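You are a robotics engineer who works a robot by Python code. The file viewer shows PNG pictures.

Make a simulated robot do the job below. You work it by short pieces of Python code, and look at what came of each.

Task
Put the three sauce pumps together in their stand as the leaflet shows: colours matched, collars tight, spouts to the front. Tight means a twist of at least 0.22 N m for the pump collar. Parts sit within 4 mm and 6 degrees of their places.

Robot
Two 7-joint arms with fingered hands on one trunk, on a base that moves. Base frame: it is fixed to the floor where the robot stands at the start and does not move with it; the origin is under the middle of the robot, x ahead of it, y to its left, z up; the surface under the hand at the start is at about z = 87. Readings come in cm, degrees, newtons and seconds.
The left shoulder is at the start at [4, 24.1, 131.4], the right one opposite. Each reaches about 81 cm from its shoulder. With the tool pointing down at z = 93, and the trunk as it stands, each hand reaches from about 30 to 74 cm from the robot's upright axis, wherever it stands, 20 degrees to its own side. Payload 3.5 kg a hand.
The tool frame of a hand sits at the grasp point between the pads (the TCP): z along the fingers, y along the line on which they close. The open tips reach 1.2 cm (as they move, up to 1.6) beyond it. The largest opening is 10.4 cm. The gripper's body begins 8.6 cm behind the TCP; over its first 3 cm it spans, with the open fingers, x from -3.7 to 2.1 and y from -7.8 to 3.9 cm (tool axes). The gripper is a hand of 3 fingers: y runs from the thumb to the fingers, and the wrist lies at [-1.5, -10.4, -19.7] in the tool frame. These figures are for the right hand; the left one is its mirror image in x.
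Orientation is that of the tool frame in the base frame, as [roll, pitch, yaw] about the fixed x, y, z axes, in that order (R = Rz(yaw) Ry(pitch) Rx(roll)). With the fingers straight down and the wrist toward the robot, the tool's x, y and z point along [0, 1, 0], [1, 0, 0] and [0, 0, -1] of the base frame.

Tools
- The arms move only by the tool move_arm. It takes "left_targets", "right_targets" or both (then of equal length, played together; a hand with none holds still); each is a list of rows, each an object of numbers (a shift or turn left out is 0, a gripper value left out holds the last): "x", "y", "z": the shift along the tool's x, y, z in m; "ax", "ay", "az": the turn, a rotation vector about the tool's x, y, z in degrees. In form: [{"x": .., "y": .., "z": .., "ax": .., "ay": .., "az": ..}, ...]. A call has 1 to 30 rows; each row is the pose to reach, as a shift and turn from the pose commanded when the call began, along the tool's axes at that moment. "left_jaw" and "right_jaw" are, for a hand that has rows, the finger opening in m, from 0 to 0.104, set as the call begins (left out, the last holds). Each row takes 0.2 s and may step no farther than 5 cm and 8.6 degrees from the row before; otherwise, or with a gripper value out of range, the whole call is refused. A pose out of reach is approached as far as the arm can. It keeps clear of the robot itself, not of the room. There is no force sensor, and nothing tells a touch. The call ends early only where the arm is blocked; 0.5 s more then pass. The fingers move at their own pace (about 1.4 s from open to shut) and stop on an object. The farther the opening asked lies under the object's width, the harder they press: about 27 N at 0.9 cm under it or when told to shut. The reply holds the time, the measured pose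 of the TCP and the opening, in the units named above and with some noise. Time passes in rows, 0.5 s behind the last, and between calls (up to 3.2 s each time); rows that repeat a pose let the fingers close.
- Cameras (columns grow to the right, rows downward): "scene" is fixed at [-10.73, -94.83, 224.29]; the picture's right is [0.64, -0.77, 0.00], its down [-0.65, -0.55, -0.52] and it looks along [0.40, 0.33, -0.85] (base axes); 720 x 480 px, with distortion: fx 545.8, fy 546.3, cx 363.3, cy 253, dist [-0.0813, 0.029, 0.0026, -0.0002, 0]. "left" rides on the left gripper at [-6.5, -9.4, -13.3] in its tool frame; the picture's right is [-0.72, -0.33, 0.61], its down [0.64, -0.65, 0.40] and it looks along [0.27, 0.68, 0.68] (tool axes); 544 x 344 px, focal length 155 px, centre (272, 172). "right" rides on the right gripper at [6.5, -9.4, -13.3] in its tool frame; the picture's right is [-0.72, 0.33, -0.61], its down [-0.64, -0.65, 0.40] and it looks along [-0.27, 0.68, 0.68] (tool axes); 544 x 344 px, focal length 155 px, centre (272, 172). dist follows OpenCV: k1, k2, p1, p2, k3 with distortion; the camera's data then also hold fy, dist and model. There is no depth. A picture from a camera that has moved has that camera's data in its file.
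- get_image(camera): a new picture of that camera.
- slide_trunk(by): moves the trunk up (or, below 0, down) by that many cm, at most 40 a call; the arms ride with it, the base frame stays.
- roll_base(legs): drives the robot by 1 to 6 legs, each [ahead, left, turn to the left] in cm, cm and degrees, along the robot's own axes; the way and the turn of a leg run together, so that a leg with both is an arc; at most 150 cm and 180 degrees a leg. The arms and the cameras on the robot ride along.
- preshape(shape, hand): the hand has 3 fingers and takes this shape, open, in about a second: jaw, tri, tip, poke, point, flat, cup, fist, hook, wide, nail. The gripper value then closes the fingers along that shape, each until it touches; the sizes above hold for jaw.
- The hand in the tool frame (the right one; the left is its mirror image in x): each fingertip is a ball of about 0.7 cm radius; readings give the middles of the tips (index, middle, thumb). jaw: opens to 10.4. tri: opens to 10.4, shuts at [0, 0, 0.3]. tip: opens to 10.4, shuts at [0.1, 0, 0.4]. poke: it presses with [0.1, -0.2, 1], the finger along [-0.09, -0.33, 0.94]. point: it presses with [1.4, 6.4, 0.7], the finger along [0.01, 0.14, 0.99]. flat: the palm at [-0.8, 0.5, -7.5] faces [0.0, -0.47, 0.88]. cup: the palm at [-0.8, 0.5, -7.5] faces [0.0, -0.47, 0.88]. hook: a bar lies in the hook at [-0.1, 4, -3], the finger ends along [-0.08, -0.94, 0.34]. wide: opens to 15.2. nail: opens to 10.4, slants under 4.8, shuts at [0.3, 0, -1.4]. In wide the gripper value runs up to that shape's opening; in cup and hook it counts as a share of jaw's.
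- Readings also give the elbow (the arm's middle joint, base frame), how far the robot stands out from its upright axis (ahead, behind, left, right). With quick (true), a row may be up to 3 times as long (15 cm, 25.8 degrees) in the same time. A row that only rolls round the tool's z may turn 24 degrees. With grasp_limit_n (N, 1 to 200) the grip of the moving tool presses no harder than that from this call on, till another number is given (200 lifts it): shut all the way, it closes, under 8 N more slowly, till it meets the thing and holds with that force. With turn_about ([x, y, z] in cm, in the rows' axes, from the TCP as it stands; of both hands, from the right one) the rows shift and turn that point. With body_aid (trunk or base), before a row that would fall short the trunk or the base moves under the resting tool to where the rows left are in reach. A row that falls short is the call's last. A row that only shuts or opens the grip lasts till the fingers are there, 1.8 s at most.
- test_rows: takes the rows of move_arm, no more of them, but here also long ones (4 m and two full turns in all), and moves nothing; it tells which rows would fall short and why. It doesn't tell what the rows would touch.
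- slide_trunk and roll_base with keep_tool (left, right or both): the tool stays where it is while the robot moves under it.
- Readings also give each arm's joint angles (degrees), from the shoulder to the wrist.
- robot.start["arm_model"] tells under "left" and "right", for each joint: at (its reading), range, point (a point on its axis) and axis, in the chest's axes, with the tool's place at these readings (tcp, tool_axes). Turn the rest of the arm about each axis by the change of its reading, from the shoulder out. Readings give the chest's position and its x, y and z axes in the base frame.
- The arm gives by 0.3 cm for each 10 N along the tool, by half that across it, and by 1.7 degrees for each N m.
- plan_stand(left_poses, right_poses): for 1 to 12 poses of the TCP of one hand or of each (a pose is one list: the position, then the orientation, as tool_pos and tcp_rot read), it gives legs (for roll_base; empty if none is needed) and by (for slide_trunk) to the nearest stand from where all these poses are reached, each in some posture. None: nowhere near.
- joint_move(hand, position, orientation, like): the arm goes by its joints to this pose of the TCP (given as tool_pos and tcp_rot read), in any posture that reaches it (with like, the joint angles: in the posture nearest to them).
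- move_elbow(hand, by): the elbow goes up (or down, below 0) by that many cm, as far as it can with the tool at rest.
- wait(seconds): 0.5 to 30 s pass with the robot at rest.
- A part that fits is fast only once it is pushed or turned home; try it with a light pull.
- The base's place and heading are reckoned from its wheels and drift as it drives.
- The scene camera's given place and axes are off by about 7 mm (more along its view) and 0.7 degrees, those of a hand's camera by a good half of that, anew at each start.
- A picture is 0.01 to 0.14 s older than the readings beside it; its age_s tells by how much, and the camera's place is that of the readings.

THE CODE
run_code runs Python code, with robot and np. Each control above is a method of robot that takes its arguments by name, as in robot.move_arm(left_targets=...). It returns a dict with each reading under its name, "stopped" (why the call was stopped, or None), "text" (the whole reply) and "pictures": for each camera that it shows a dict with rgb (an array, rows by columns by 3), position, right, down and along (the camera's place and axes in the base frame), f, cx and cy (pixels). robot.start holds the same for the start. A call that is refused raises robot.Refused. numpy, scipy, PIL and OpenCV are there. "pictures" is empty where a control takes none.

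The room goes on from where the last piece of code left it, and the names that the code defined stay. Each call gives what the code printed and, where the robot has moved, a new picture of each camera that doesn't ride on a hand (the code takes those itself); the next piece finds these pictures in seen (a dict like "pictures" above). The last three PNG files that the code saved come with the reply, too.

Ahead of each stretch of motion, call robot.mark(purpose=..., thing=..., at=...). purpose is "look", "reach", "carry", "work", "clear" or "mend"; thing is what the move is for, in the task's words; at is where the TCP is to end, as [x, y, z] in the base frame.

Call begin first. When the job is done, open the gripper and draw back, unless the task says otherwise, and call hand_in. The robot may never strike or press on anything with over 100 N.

Request:
begin()

```text
The code runs in /workdir/runs/start0.
time: 0.0
left_tool_pos: [47.2, -4.03, 129.98]
left_tcp_rot: [-180.0, 0.0, 90.0]
left_grip_width: 10.37
left_shape: jaw
left_fingertips: [[-0.66, 5.75, 0.34], [1.07, 5.92, 0.4], [-0.12, -5.97, 0.15]]
left_joint angles: [97.1, -1.2, -58.2, 87.3, 51.2, -115.2, 69.9]
left_elbow: [34.02, 21.02, 135.0]
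right_tool_pos: [35.51, -44.3, 114.27]
right_tcp_rot: [180.0, 0.1, 90.0]
right_grip_width: 10.35
right_shape: jaw
right_fingertips: [[0.59, 5.81, 0.27], [-1.14, 5.91, 0.44], [0.02, -5.89, 0.23]]
right_joint angles: [1.1, 146.2, -37.7, 128.8, 60.6, 2.9, 70.6]
right_elbow: [7.37, -42.53, 155.25]
trunk travel left (down, up): [-40.9, 34.5]
robot x, y, heading: [0.42, -0.19, -0.1]
stands out: [54.7, 24.0, 30.3, 51.1]
chest position: [2.0, 0.01, 131.56]
chest axes: [[0.9984, 0.0, -0.0569], [0.0, 1.0, 0.0], [0.0569, 0.0, 0.9984]]
at 0 s; pictures: scene
```

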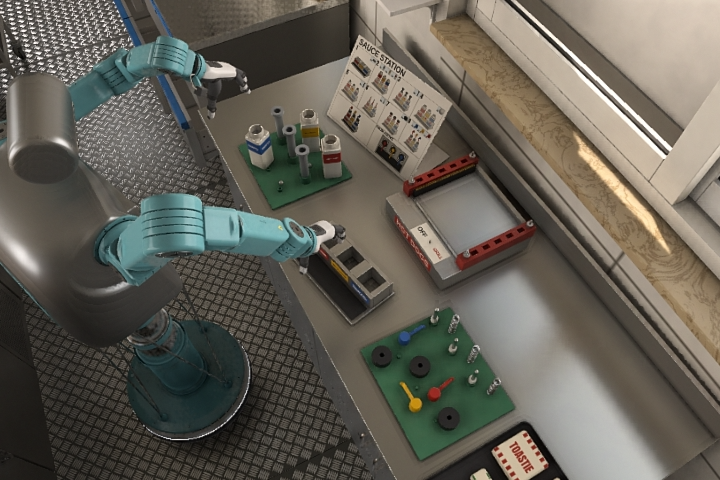

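```python
from PIL import Image
import cv2, json
print(robot.start.keys())
print(robot.start['arm_model'])
def save(p,name,scale=2,crop=None):
    im=Image.fromarray(p['rgb'])
    if crop: im=im.crop(crop)
    im=im.resize((int(im.width*scale),int(im.height*scale)),Image.LANCZOS); im.save(name)
P={}
for c in ['scene','left','right']:
    r=robot.get_image(camera=c)
    P[c]=r['pictures'][c]
    print({k:v for k,v in P[c].items() if k!='rgb'})
save(P['scene'],'s.png',2.5)
save(P['left'],'l.png',2.5)
save(P['right'],'r.png',2.5)
```

```text
dict_keys(['stopped', 'text', 'time', 'left_tool_pos', 'left_tcp_rot', 'left_grip_width', 'left_shape', 'left_fingertips', 'left_joint angles', 'left_elbow', 'right_tool_pos', 'right_tcp_rot', 'right_grip_width', 'right_shape', 'right_fingertips', 'right_joint angles', 'right_elbow', 'trunk travel left (down, up)', 'robot x, y, heading', 'stands out', 'chest position', 'chest axes', 'pictures', 'arm_model'])
{'left': {'at': [97.15, -1.24, -58.2, 87.28, 51.22, -115.17, 69.85], 'range': [[-66.0, 170.0], [-23.0, 147.0], [-147.0, 147.0], [2.0, 144.0], [-164.0, 164.0], [-115.0, 115.0], [-172.0, 172.0]], 'point': [[2.0, 17.35, 0.0], [2.0, 24.05, 0.0], [10.98, 23.86, 1.13], [31.68, 20.96, 5.25], [34.21, 13.44, 10.22], [33.51, -2.65, 20.17], [37.07, -2.65, 15.98]], 'axis': [[0.0, -1.0, 0.0], [-0.1244, 0.0, 0.9922], [-0.992, 0.0217, -0.1244], [0.0944, -0.5269, -0.8447], [0.0368, 0.8497, -0.5259], [-0.7165, -0.3445, -0.6067], [-0.6461, -0.0002, 0.7632]], 'slides': [False, False, False, False, False, False, False], 'tcp': [45.06, -4.15, 1.07], 'tool_axes': [[-0.0001, 1.0, 0.0001], [0.9984, 0.0001, 0.0567], [0.0567, 0.0001, -0.9984]]}, 'right': {'at': [1.15, 146.2, -37.69, 128.77, 60.57, 2.92, 70.59], 'range': [[-66.0, 170.0], [-23.0, 147.0], [-147.0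, 147.0], [2.0, 144.0], [-164.0, 164.0], [-115.0, 115.0], [-172.0, 172.0]], 'point': [[2.0, -17.35, 0.0], [2.0, -24.05, 0.0], [1.85, -29.09, 7.52], [3.79, -42.29, 24.13], [10.82, -44.88, 18.52], [22.8, -45.78, 3.88], [26.35, -45.78, -0.32]], 'axis': [[0.0, -1.0, 0.0], [-0.9998, 0.0, -0.02], [-0.0166, -0.5563, 0.8308], [0.6025, 0.6576, 0.4523], [0.6325, -0.0478, -0.7731], [0.72, -0.3318, 0.6096], [0.6462, 0.0002, -0.7631]], 'slides': [False, False, False, False, False, False, False], 'tcp': [34.35, -44.27, -15.22], 'tool_axes': [[-0.0006, 1.0, -0.0002], [0.9984, 0.0006, 0.0569], [0.0569, -0.0001, -0.9984]]}}
{'position': array([-10.73, -94.83, 224.29]), 'right': array([ 0.6406, -0.7679,  0.    ]), 'down': array([-0.6546, -0.5461, -0.5228]), 'along': array([ 0.4015,  0.3349, -0.8524]), 'f': 545.8, 'cx': 363.3, 'cy': 253.0, 'fy': 546.3, 'dist': array([-0.0813,  0.029 ,  0.0026, -0.0002,  0.    ]), 'model': 'radial', 'age_s': 0.039}
{'position': array([ 37.54, -10.69, 143.22]), 'right': array([-0.326 , -0.7206, -0.612 ]), 'down': array([-0.6535,  0.6395, -0.405 ]), 'along': array([ 0.6831,  0.2679, -0.6794]), 'f': 155.0, 'cx': 272.0, 'cy': 172.0, 'age_s': 0.038}
{'position': array([ 26.09, -37.8 , 127.66]), 'right': array([ 0.3251, -0.7187,  0.6146]), 'down': array([-0.653 , -0.6408, -0.4039]), 'along': array([ 0.6841, -0.2701, -0.6776]), 'f': 155.0, 'cx': 272.0, 'cy': 172.0, 'age_s': 0.015}
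at 0 s; pictures: s.png, l.png, r.png
```

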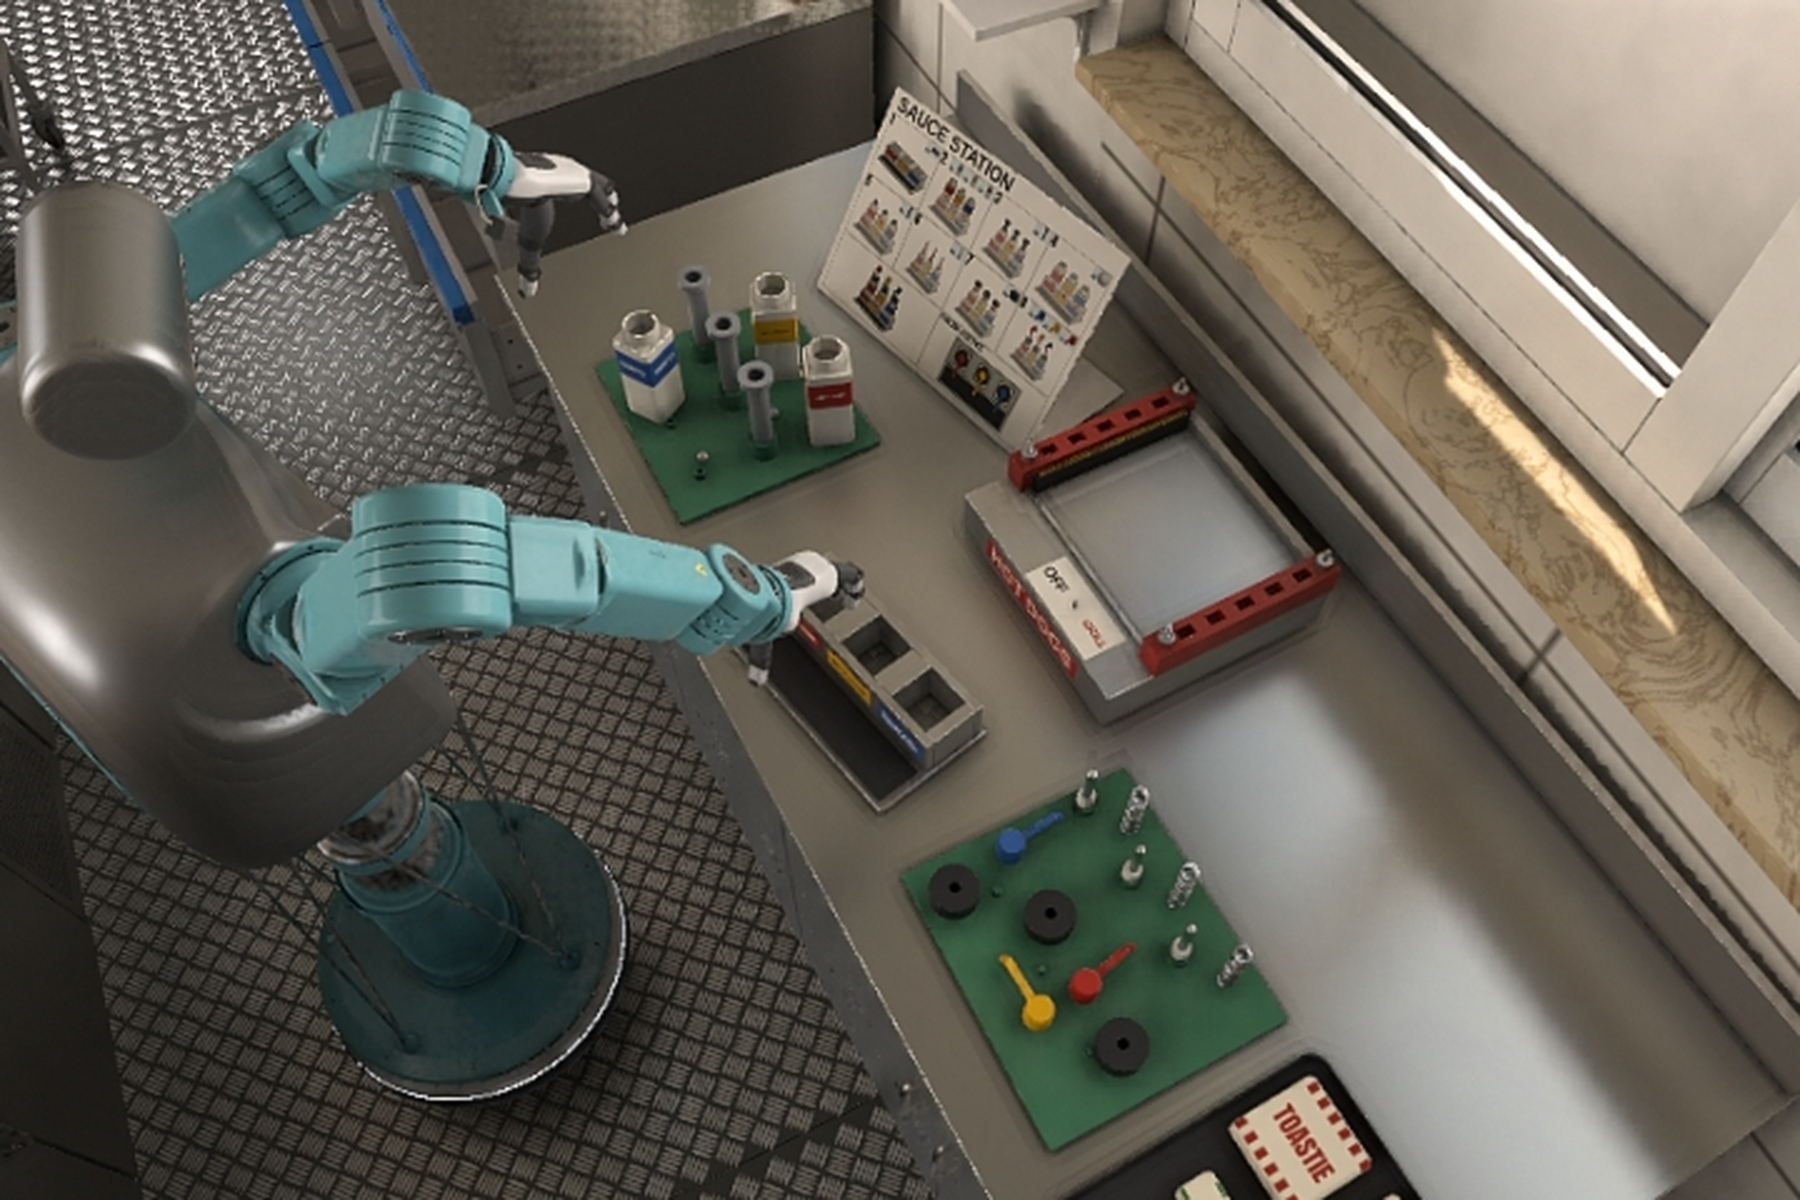

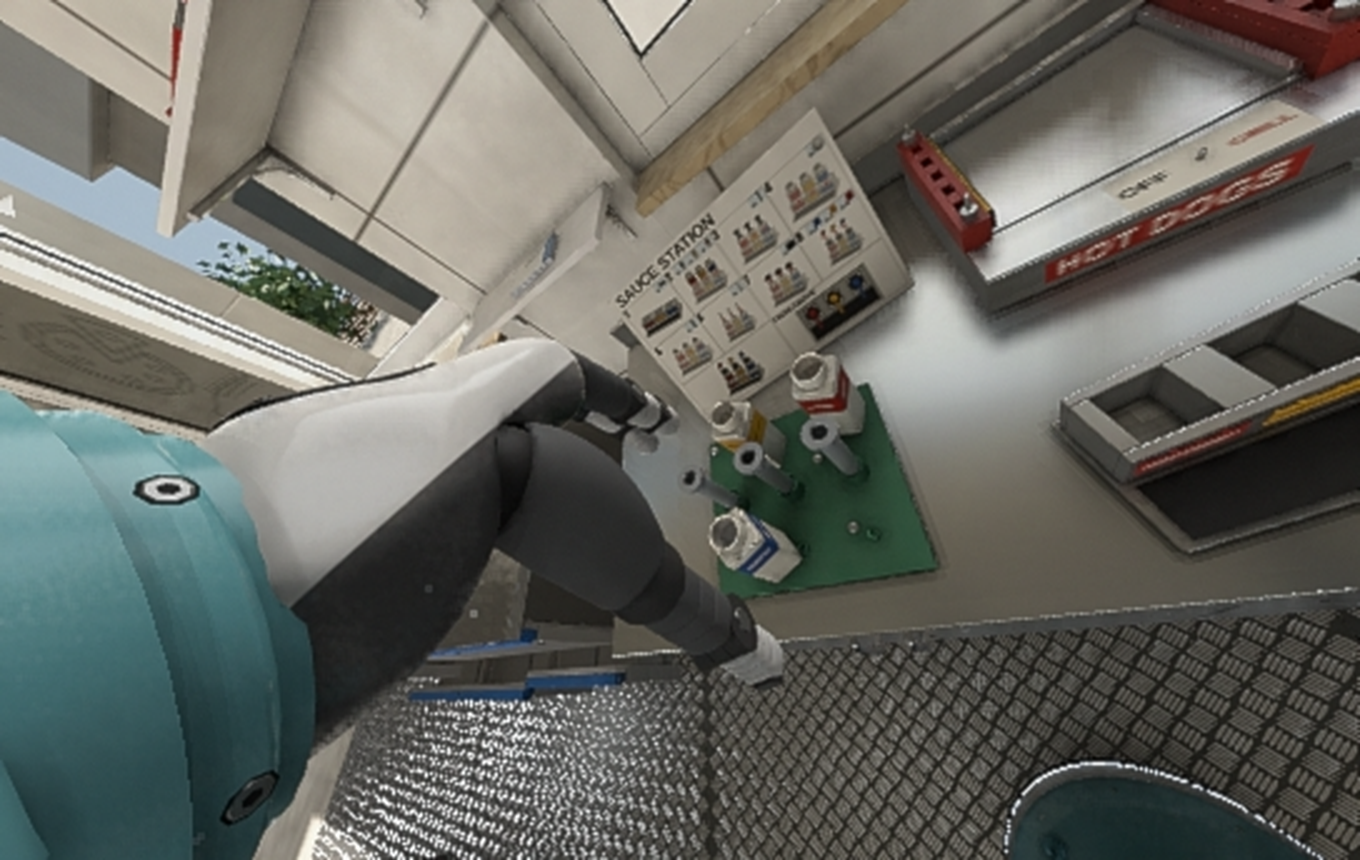

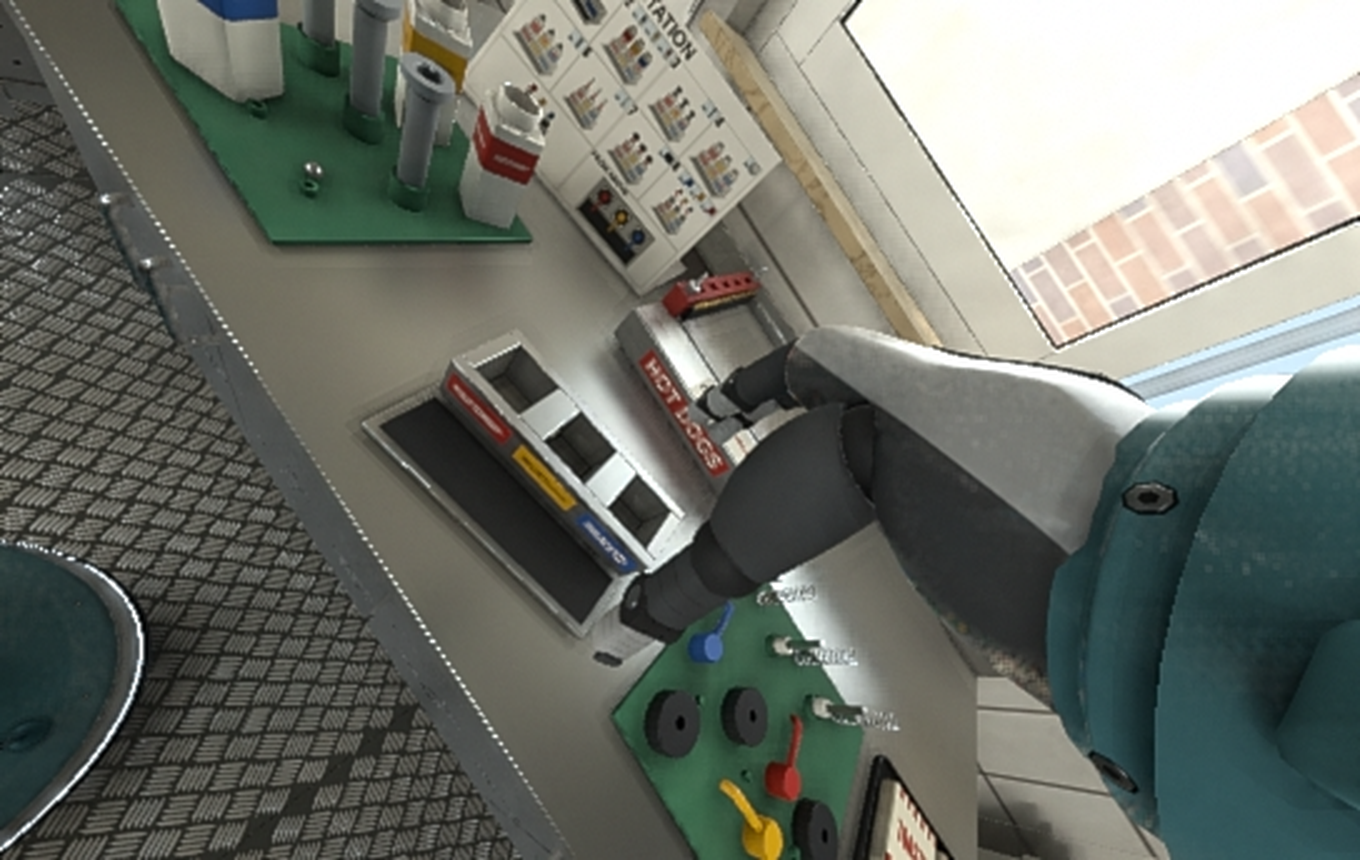

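```python
def avg(c,n=12):
    acc=None
    for i in range(n):
        p=robot.get_image(camera=c)['pictures'][c]
        acc=p['rgb'].astype(float) if acc is None else acc+p['rgb']
    q=dict(p); q['f32']=acc/n; q['rgb']=np.clip(acc/n+.5,0,255).astype(np.uint8); return q
A={c:avg(c) for c in ['scene','left','right']}
def warp(p,quad,W,H,name):
    M=cv2.getPerspectiveTransform(np.float32(quad),np.float32([[0,0],[W,0],[W,H],[0,H]]))
    im=cv2.warpPerspective(p['rgb'],M,(W,H),flags=cv2.INTER_LANCZOS4)
    Image.fromarray(im).save(name)
warp(A['scene'],np.array([[897,88],[1131,262],[1020,452],[818,287]])/2.5-.3,1500,1100,'a.png')
save(A['scene'],'b.png',8,(225,90,365,220))
save(A['scene'],'c.png',7,(350,290,530,470))
```

```text
at 0 s; pictures: a.png, b.png, c.png
```

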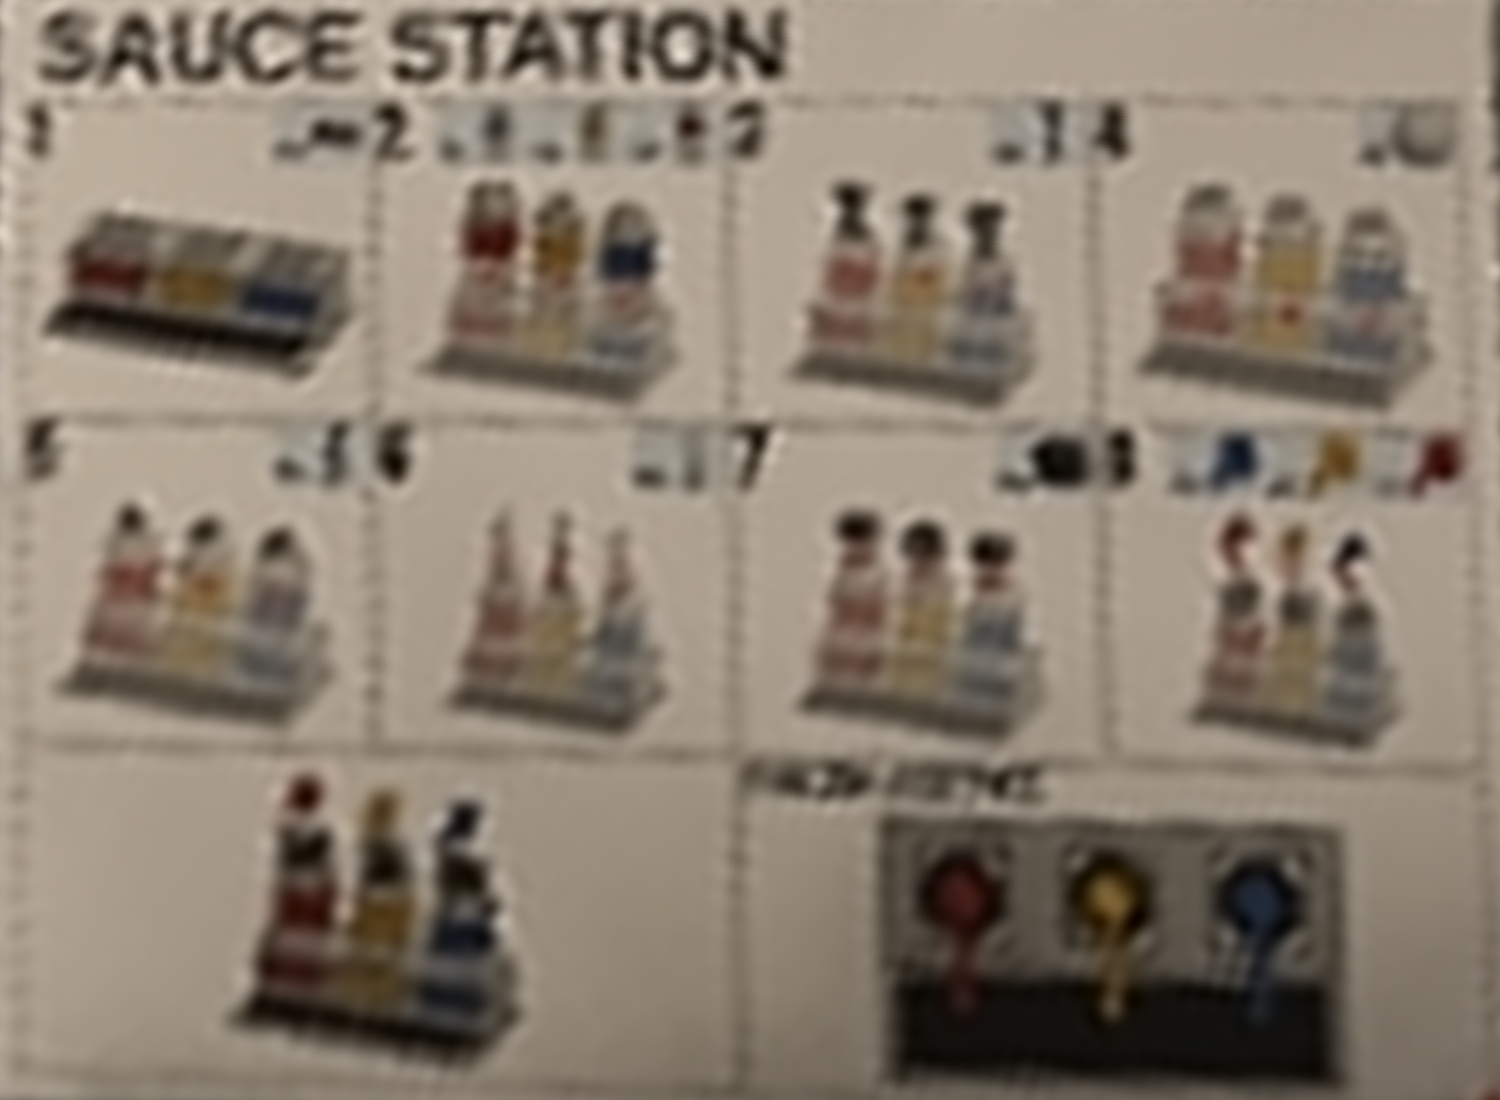

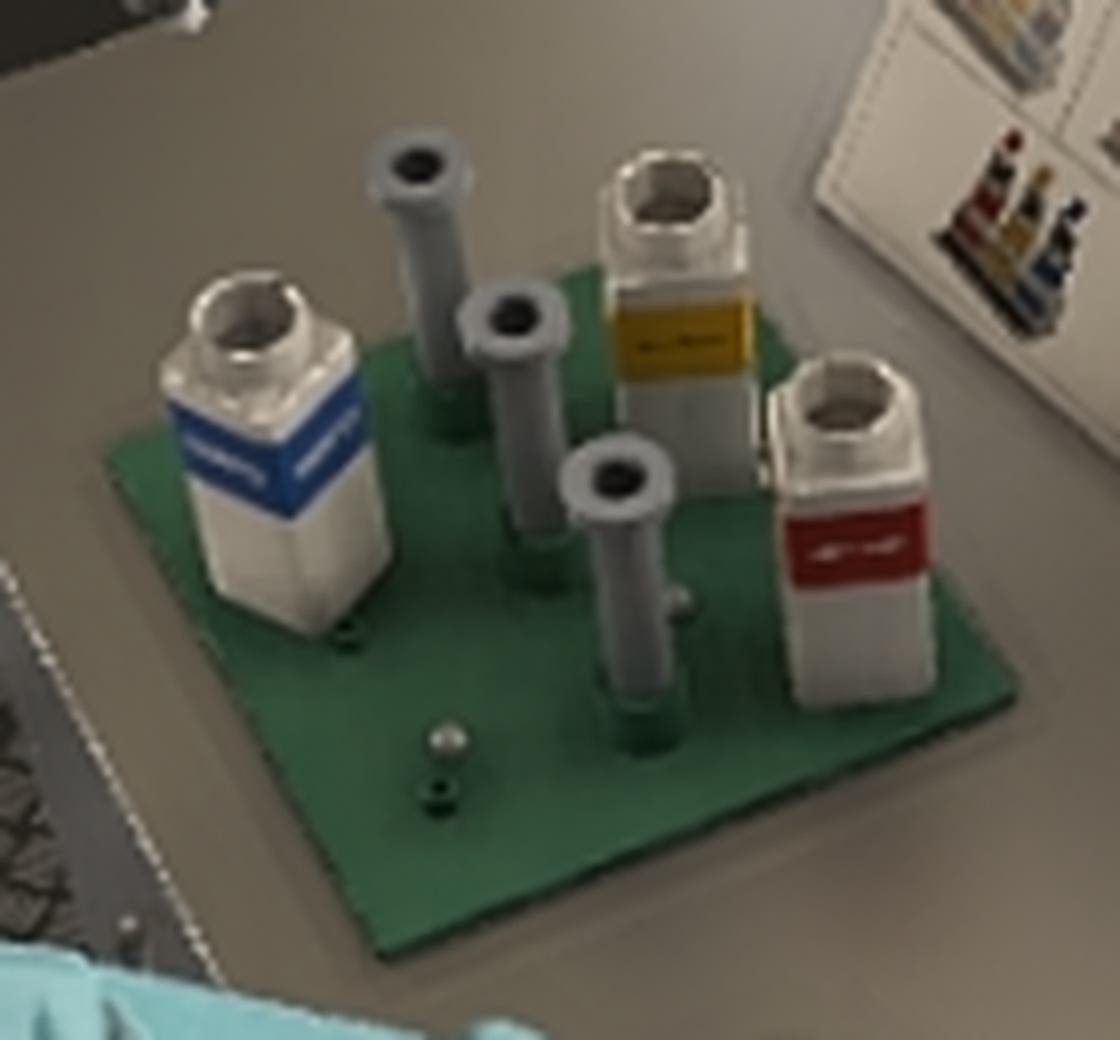

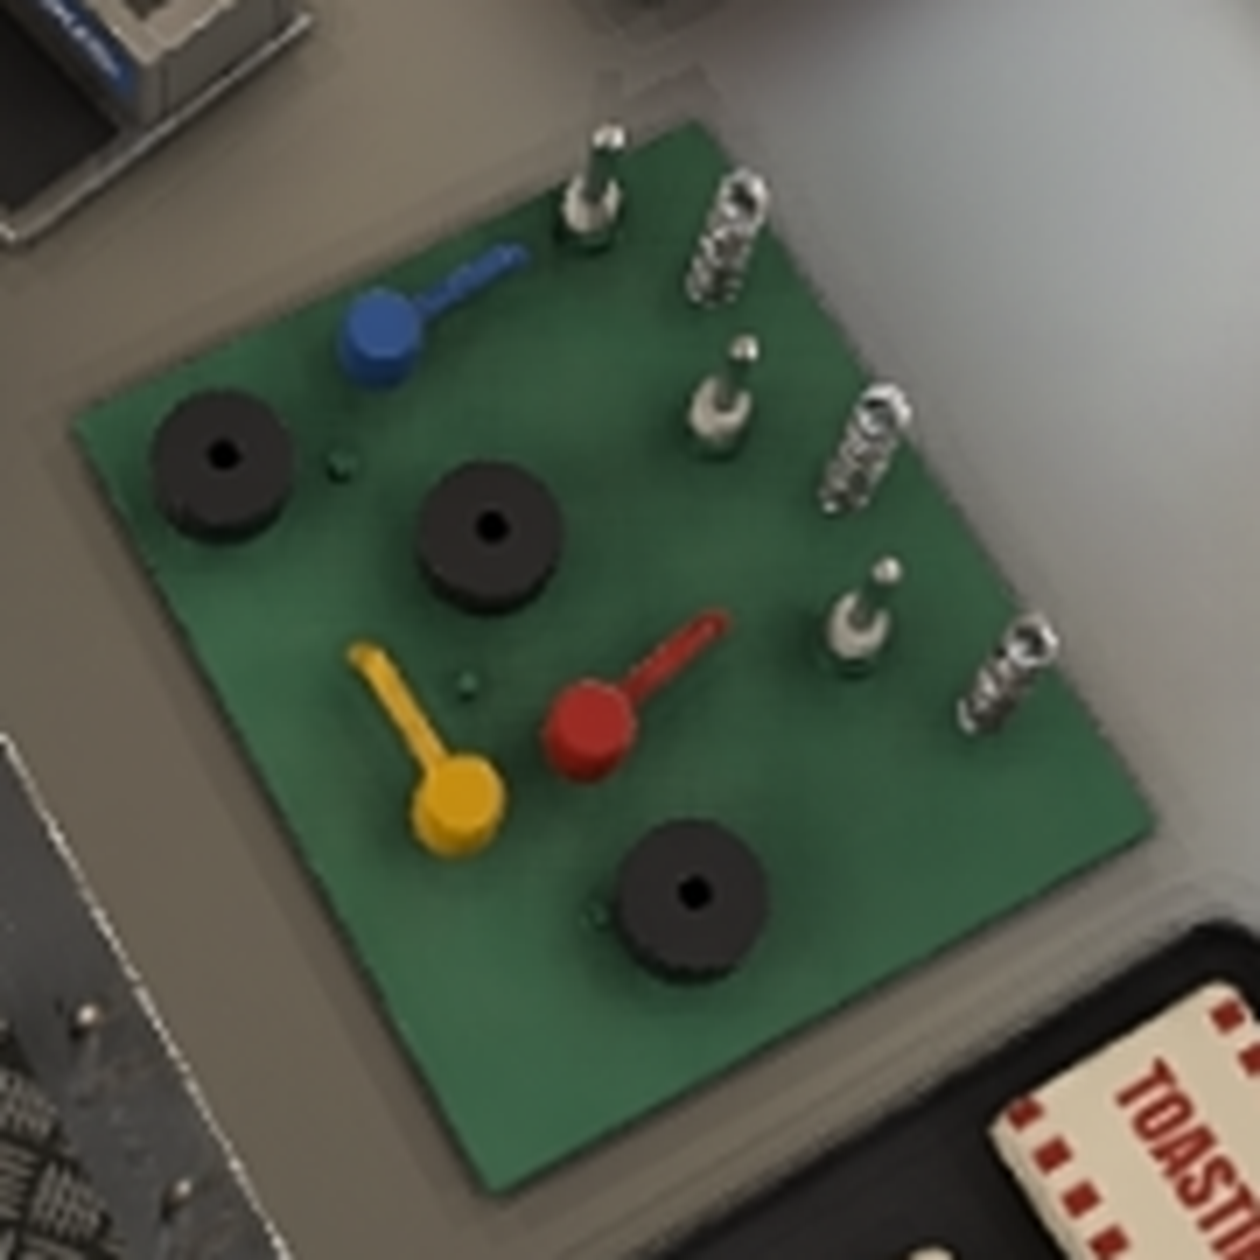

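```python
warp(A['left'],np.array([[617,305],[812,110],[914,280],[715,425]])/2.5-.3,1500,1100,'a.png')
save(A['left'],'b.png',10,(270,130,385,250))
save(A['right'],'c.png',7,(40,0,240,110))
```

```text
at 0 s; pictures: a.png, b.png, c.png
```

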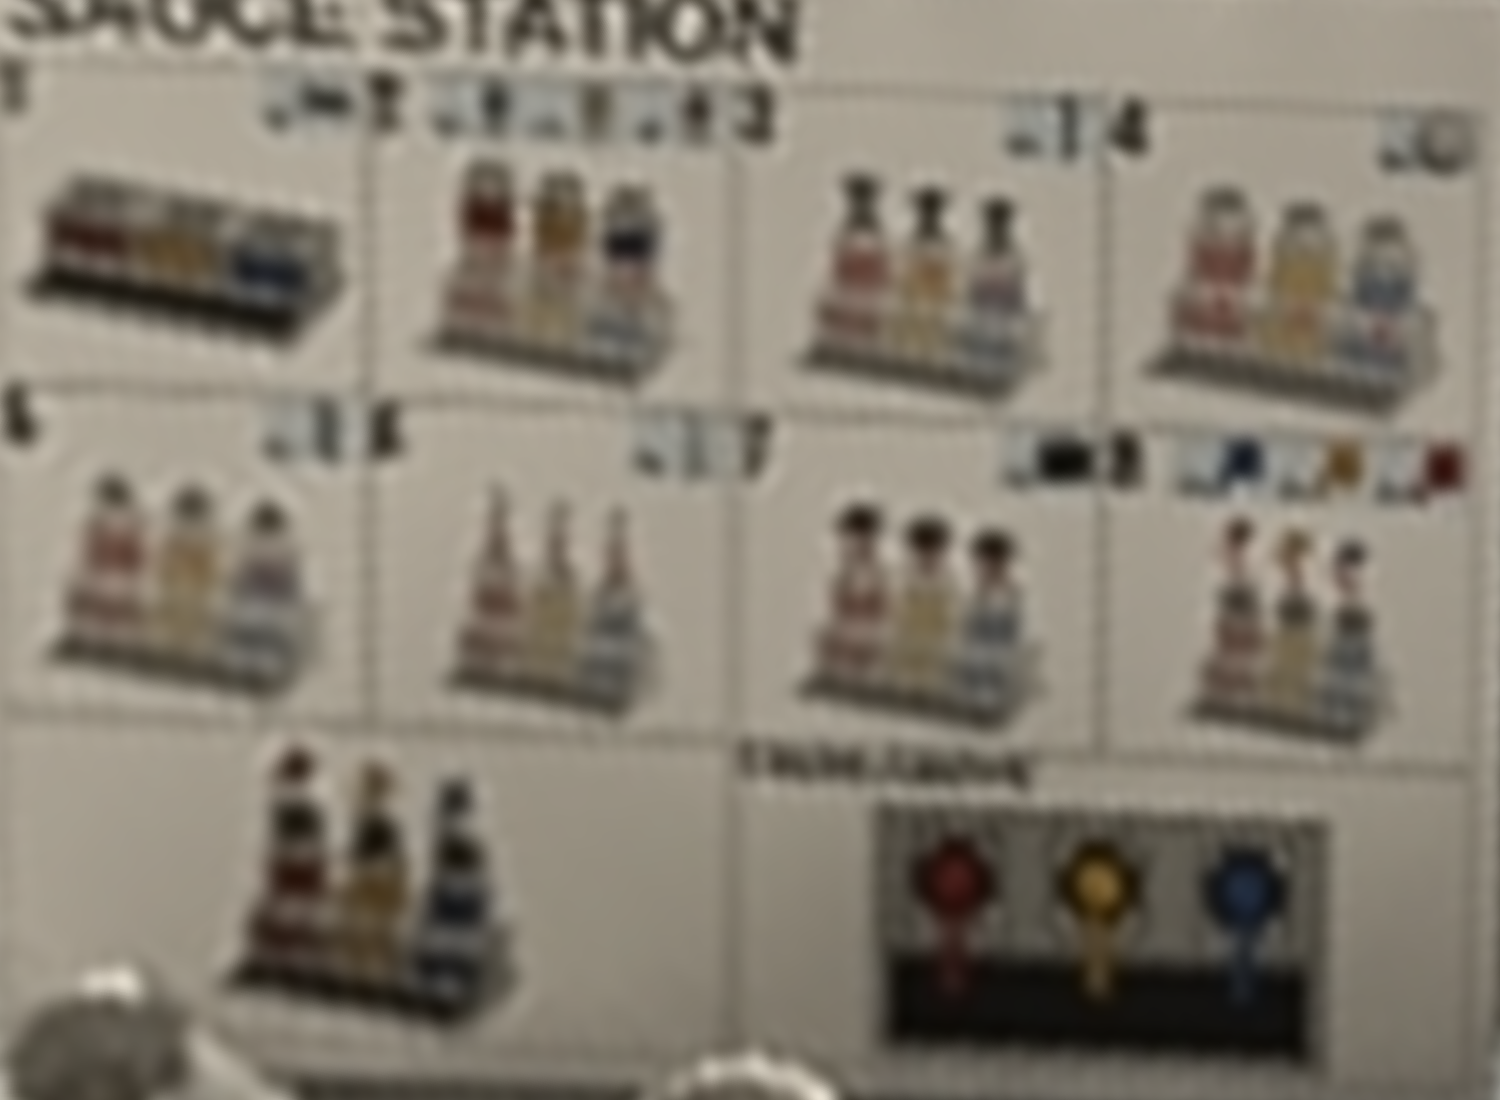

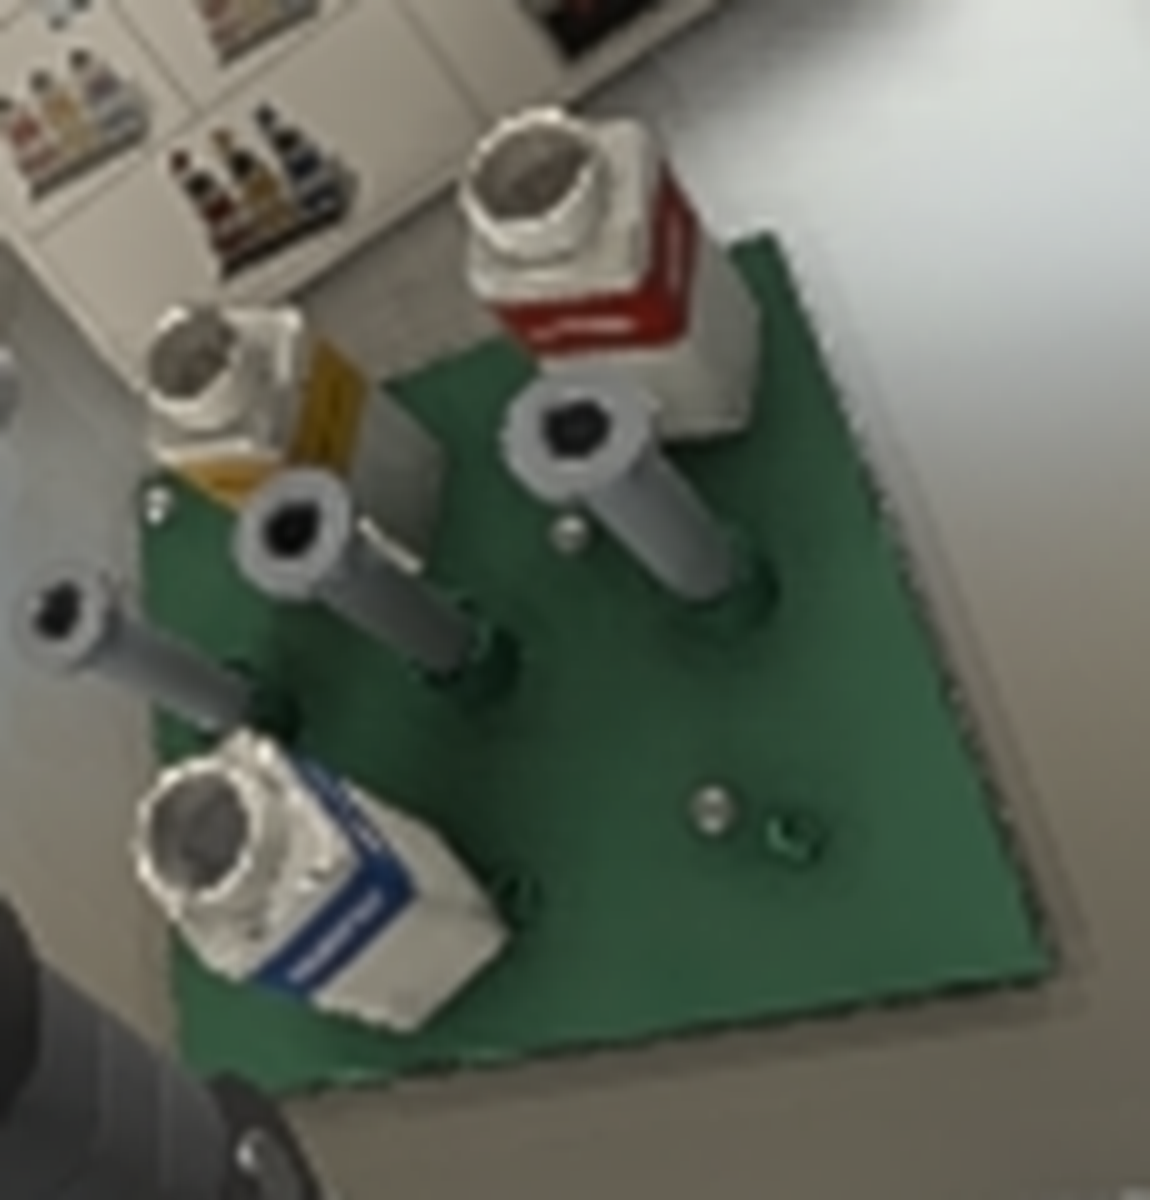

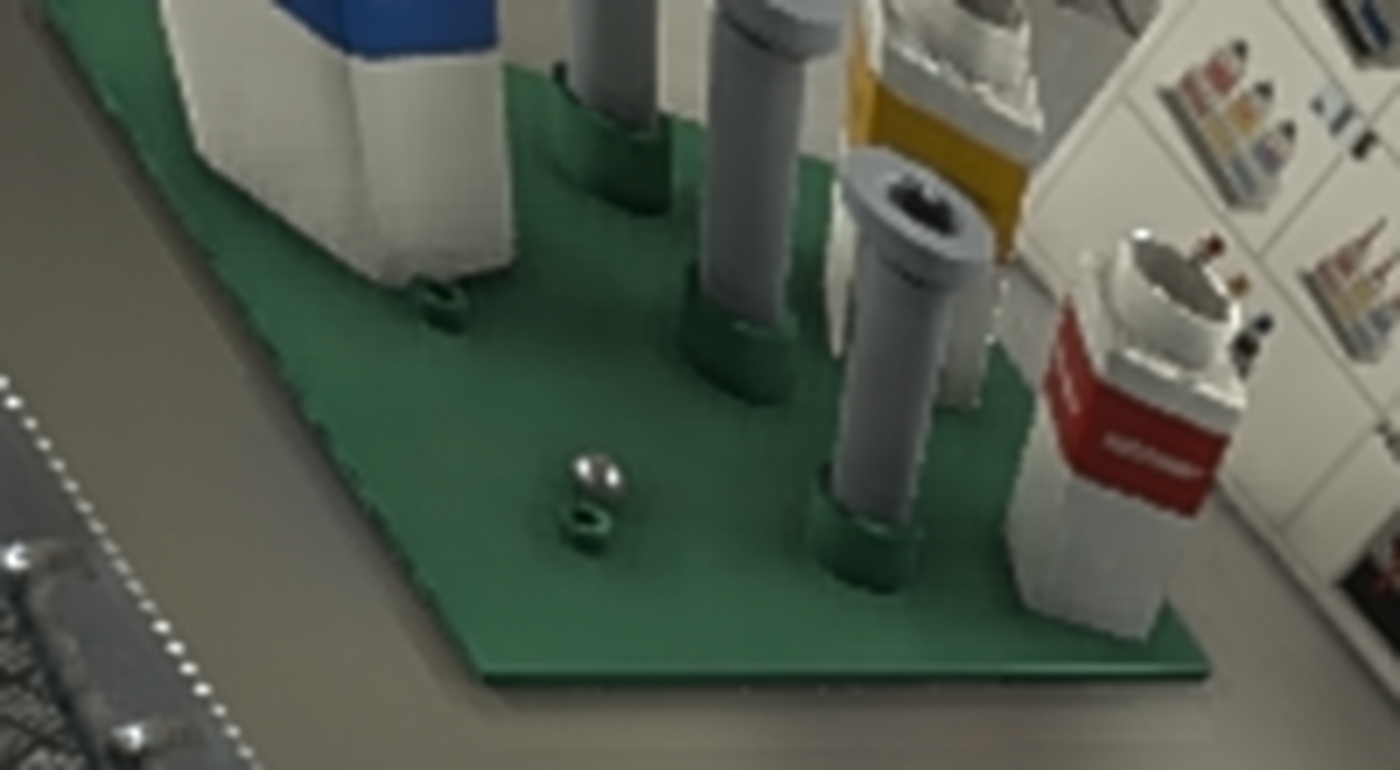

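```python
from scipy.spatial.transform import Rotation as Rot
from scipy.optimize import least_squares
np.set_printoptions(precision=2,suppress=True,linewidth=160)
def camR(p):
    M=np.array([p['right'],p['down'],p['along']],float)
    U,S,Vt=np.linalg.svd(M); return U@Vt
def proj(p,X):
    X=np.atleast_2d(np.array(X,float)); c=(X-p['position'])@camR(p).T
    x=c[:,0]/c[:,2]; y=c[:,1]/c[:,2]
    if 'dist' in p:
        k1,k2,p1,p2,k3=p['dist']; r2=x*x+y*y; d=1+k1*r2+k2*r2**2+k3*r2**3
        x,y=x*d+2*p1*x*y+p2*(r2+2*x*x), y*d+p1*(r2+2*y*y)+2*p2*x*y
    return np.stack([p['f']*x+p['cx'],p.get('fy',p['f'])*y+p['cy']],1)
def ray(p,uv):
    u,v=uv
    if 'dist' in p:
        K=np.array([[p['f'],0,p['cx']],[0,p['fy'],p['cy']],[0,0,1]])
        x,y=cv2.undistortPoints(np.array([[[u,v]]],float),K,np.array(p['dist']))[0,0]
    else: x,y=(u-p['cx'])/p['f'],(v-p['cy'])/p['f']
    d=np.array([x,y,1])@camR(p); return d/np.linalg.norm(d)
def onz(p,uv,z):
    d=ray(p,uv); return p['position']+d*(z-p['position'][2])/d[2]
def tri(obs):
    Am=np.zeros((3,3)); b=np.zeros(3)
    for p,uv in obs:
        d=ray(p,uv); M=np.eye(3)-np.outer(d,d); Am+=M; b+=M@p['position']
    X=np.linalg.solve(Am,b)
    return X,[np.round(proj(p,X)[0]-uv,1) for p,uv in obs]
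def cp(x,y,s,o): return np.array([x/s+o[0]-.5,y/s+o[1]-.5])
S,L,R_=A['scene'],A['left'],A['right']
sb=lambda x,y:(S,cp(x,y,8,(225,90))); lb=lambda x,y:(L,cp(x,y,10,(270,130))); rb=lambda x,y:(R_,cp(x,y,7,(40,0)))
pts={'tubeR':[sb(618,479),lb(576,427),rb(922,203)],
'tubeM':[sb(515,316),lb(292,528)],
'tubeL':[sb(419,165),lb(58,609)],
'red':[sb(845,392),lb(530,172),rb(1180,280)],
'yel':[sb(663,187),lb(190,352)],
'blue':[sb(248,315),lb(197,828)],
'ball1':[sb(448,740),lb(712,808),rb(598,475)],
'ball2':[sb(678,603),lb(568,533)],
'matFR':[sb(385,955),lb(1052,965),rb(482,672)],
'matBR':[sb(1018,690),lb(773,232),rb(1208,668)],
'ring1':[sb(440,790),lb(792,832),rb(587,520)],
}
for k,o in pts.items(): print(k,*tri(o))
print('ball3',onz(*lb(157,503),88))
```

```text
tubeR [ 62.58 -10.39 103.47] [array([ 1.1, -0.9]), array([ 0.8, -0.5]), array([-2.9, -0.8])]
tubeM [ 65.77  -1.65 103.62] [array([ 0.3, -0.6]), array([0.5, 0.4])]
tubeL [ 68.87   6.53 104.16] [array([ 0.1, -0.6]), array([0.5, 0.3])]
red [ 70.62 -14.33 103.93] [array([ 0.7, -0.3]), array([ 0.5, -0.5]), array([-1.5, -0.6])]
yel [ 73.49  -2.17 104.71] [array([ 0. , -0.2]), array([0.2, 0.1])]
blue [ 58.69   5.19 104.89] [array([ 0.5, -0.7]), array([0.5, 0.8])]
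ball1 [56.51 -5.46 90.15] [array([ 1.7, -1. ]), array([ 0.6, -0.1]), array([-3.4, -0.5])]
ball2 [67.41 -7.22 89.86] [array([ 0.6, -0.9]), array([0.7, 0.8])]
matFR [ 48.04 -10.21  89.14] [array([ 1.7, -1.5]), array([ 0.5, -0. ]), array([-3.8,  0.7])]
matBR [ 73.05 -20.24  89.23] [array([ 0.2, -1. ]), array([ 0.5, -0.5]), array([-0.9,  0.5])]
ring1 [54.53 -7.   90.23] [array([ 1.7, -1.2]), array([ 0.6, -0.2]), array([-3.8, -0.3])]
ball3 [83.26  6.84 88.  ]
at 0 s; pictures: none, as the robot has not moved
```

```python
from PIL import ImageDraw
def ortho(p,z,xr,yr,s,name=None,grid=5):
    # picture: up = +x, left = +y
    H=int((xr[1]-xr[0])*s); W=int((yr[1]-yr[0])*s)
    xs=xr[1]-(np.arange(H)+.5)/s; ys=yr[1]-(np.arange(W)+.5)/s
    X,Y=np.meshgrid(xs,ys,indexing='ij')
    Pw=np.stack([X.ravel(),Y.ravel(),np.full(X.size,z)],1)
    uv=proj(p,Pw).astype(np.float32)
    uv[((Pw-p['position'])@p['along'])<=0]=-100
    im=cv2.remap(p['rgb'],uv[:,0].reshape(H,W),uv[:,1].reshape(H,W),cv2.INTER_CUBIC)
    im=Image.fromarray(im); d=ImageDraw.Draw(im,'RGBA')
    if grid:
        for x in np.arange(np.ceil(xr[0]/grid)*grid,xr[1],grid):
            d.line([(0,(xr[1]-x)*s),(W,(xr[1]-x)*s)],fill=(0,255,255,70)); d.text((2,(xr[1]-x)*s),'%g'%x,fill=(255,255,0,255))
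        for y in np.arange(np.ceil(yr[0]/grid)*grid,yr[1],grid):
            d.line([((yr[1]-y)*s,0),((yr[1]-y)*s,H)],fill=(0,255,255,70)); d.text(((yr[1]-y)*s+2,2),'%g'%y,fill=(255,255,0,255))
    if name: im.save(name)
    return im
ortho(S,87.5,(0,110),(-120,40),10,'a.png',10)
save(A['right'],'b.png',7,(135,120,290,265))
save(A['right'],'c.png',9,(235,225,375,344))
```

```text
at 0 s; pictures: a.png, b.png, c.png
```

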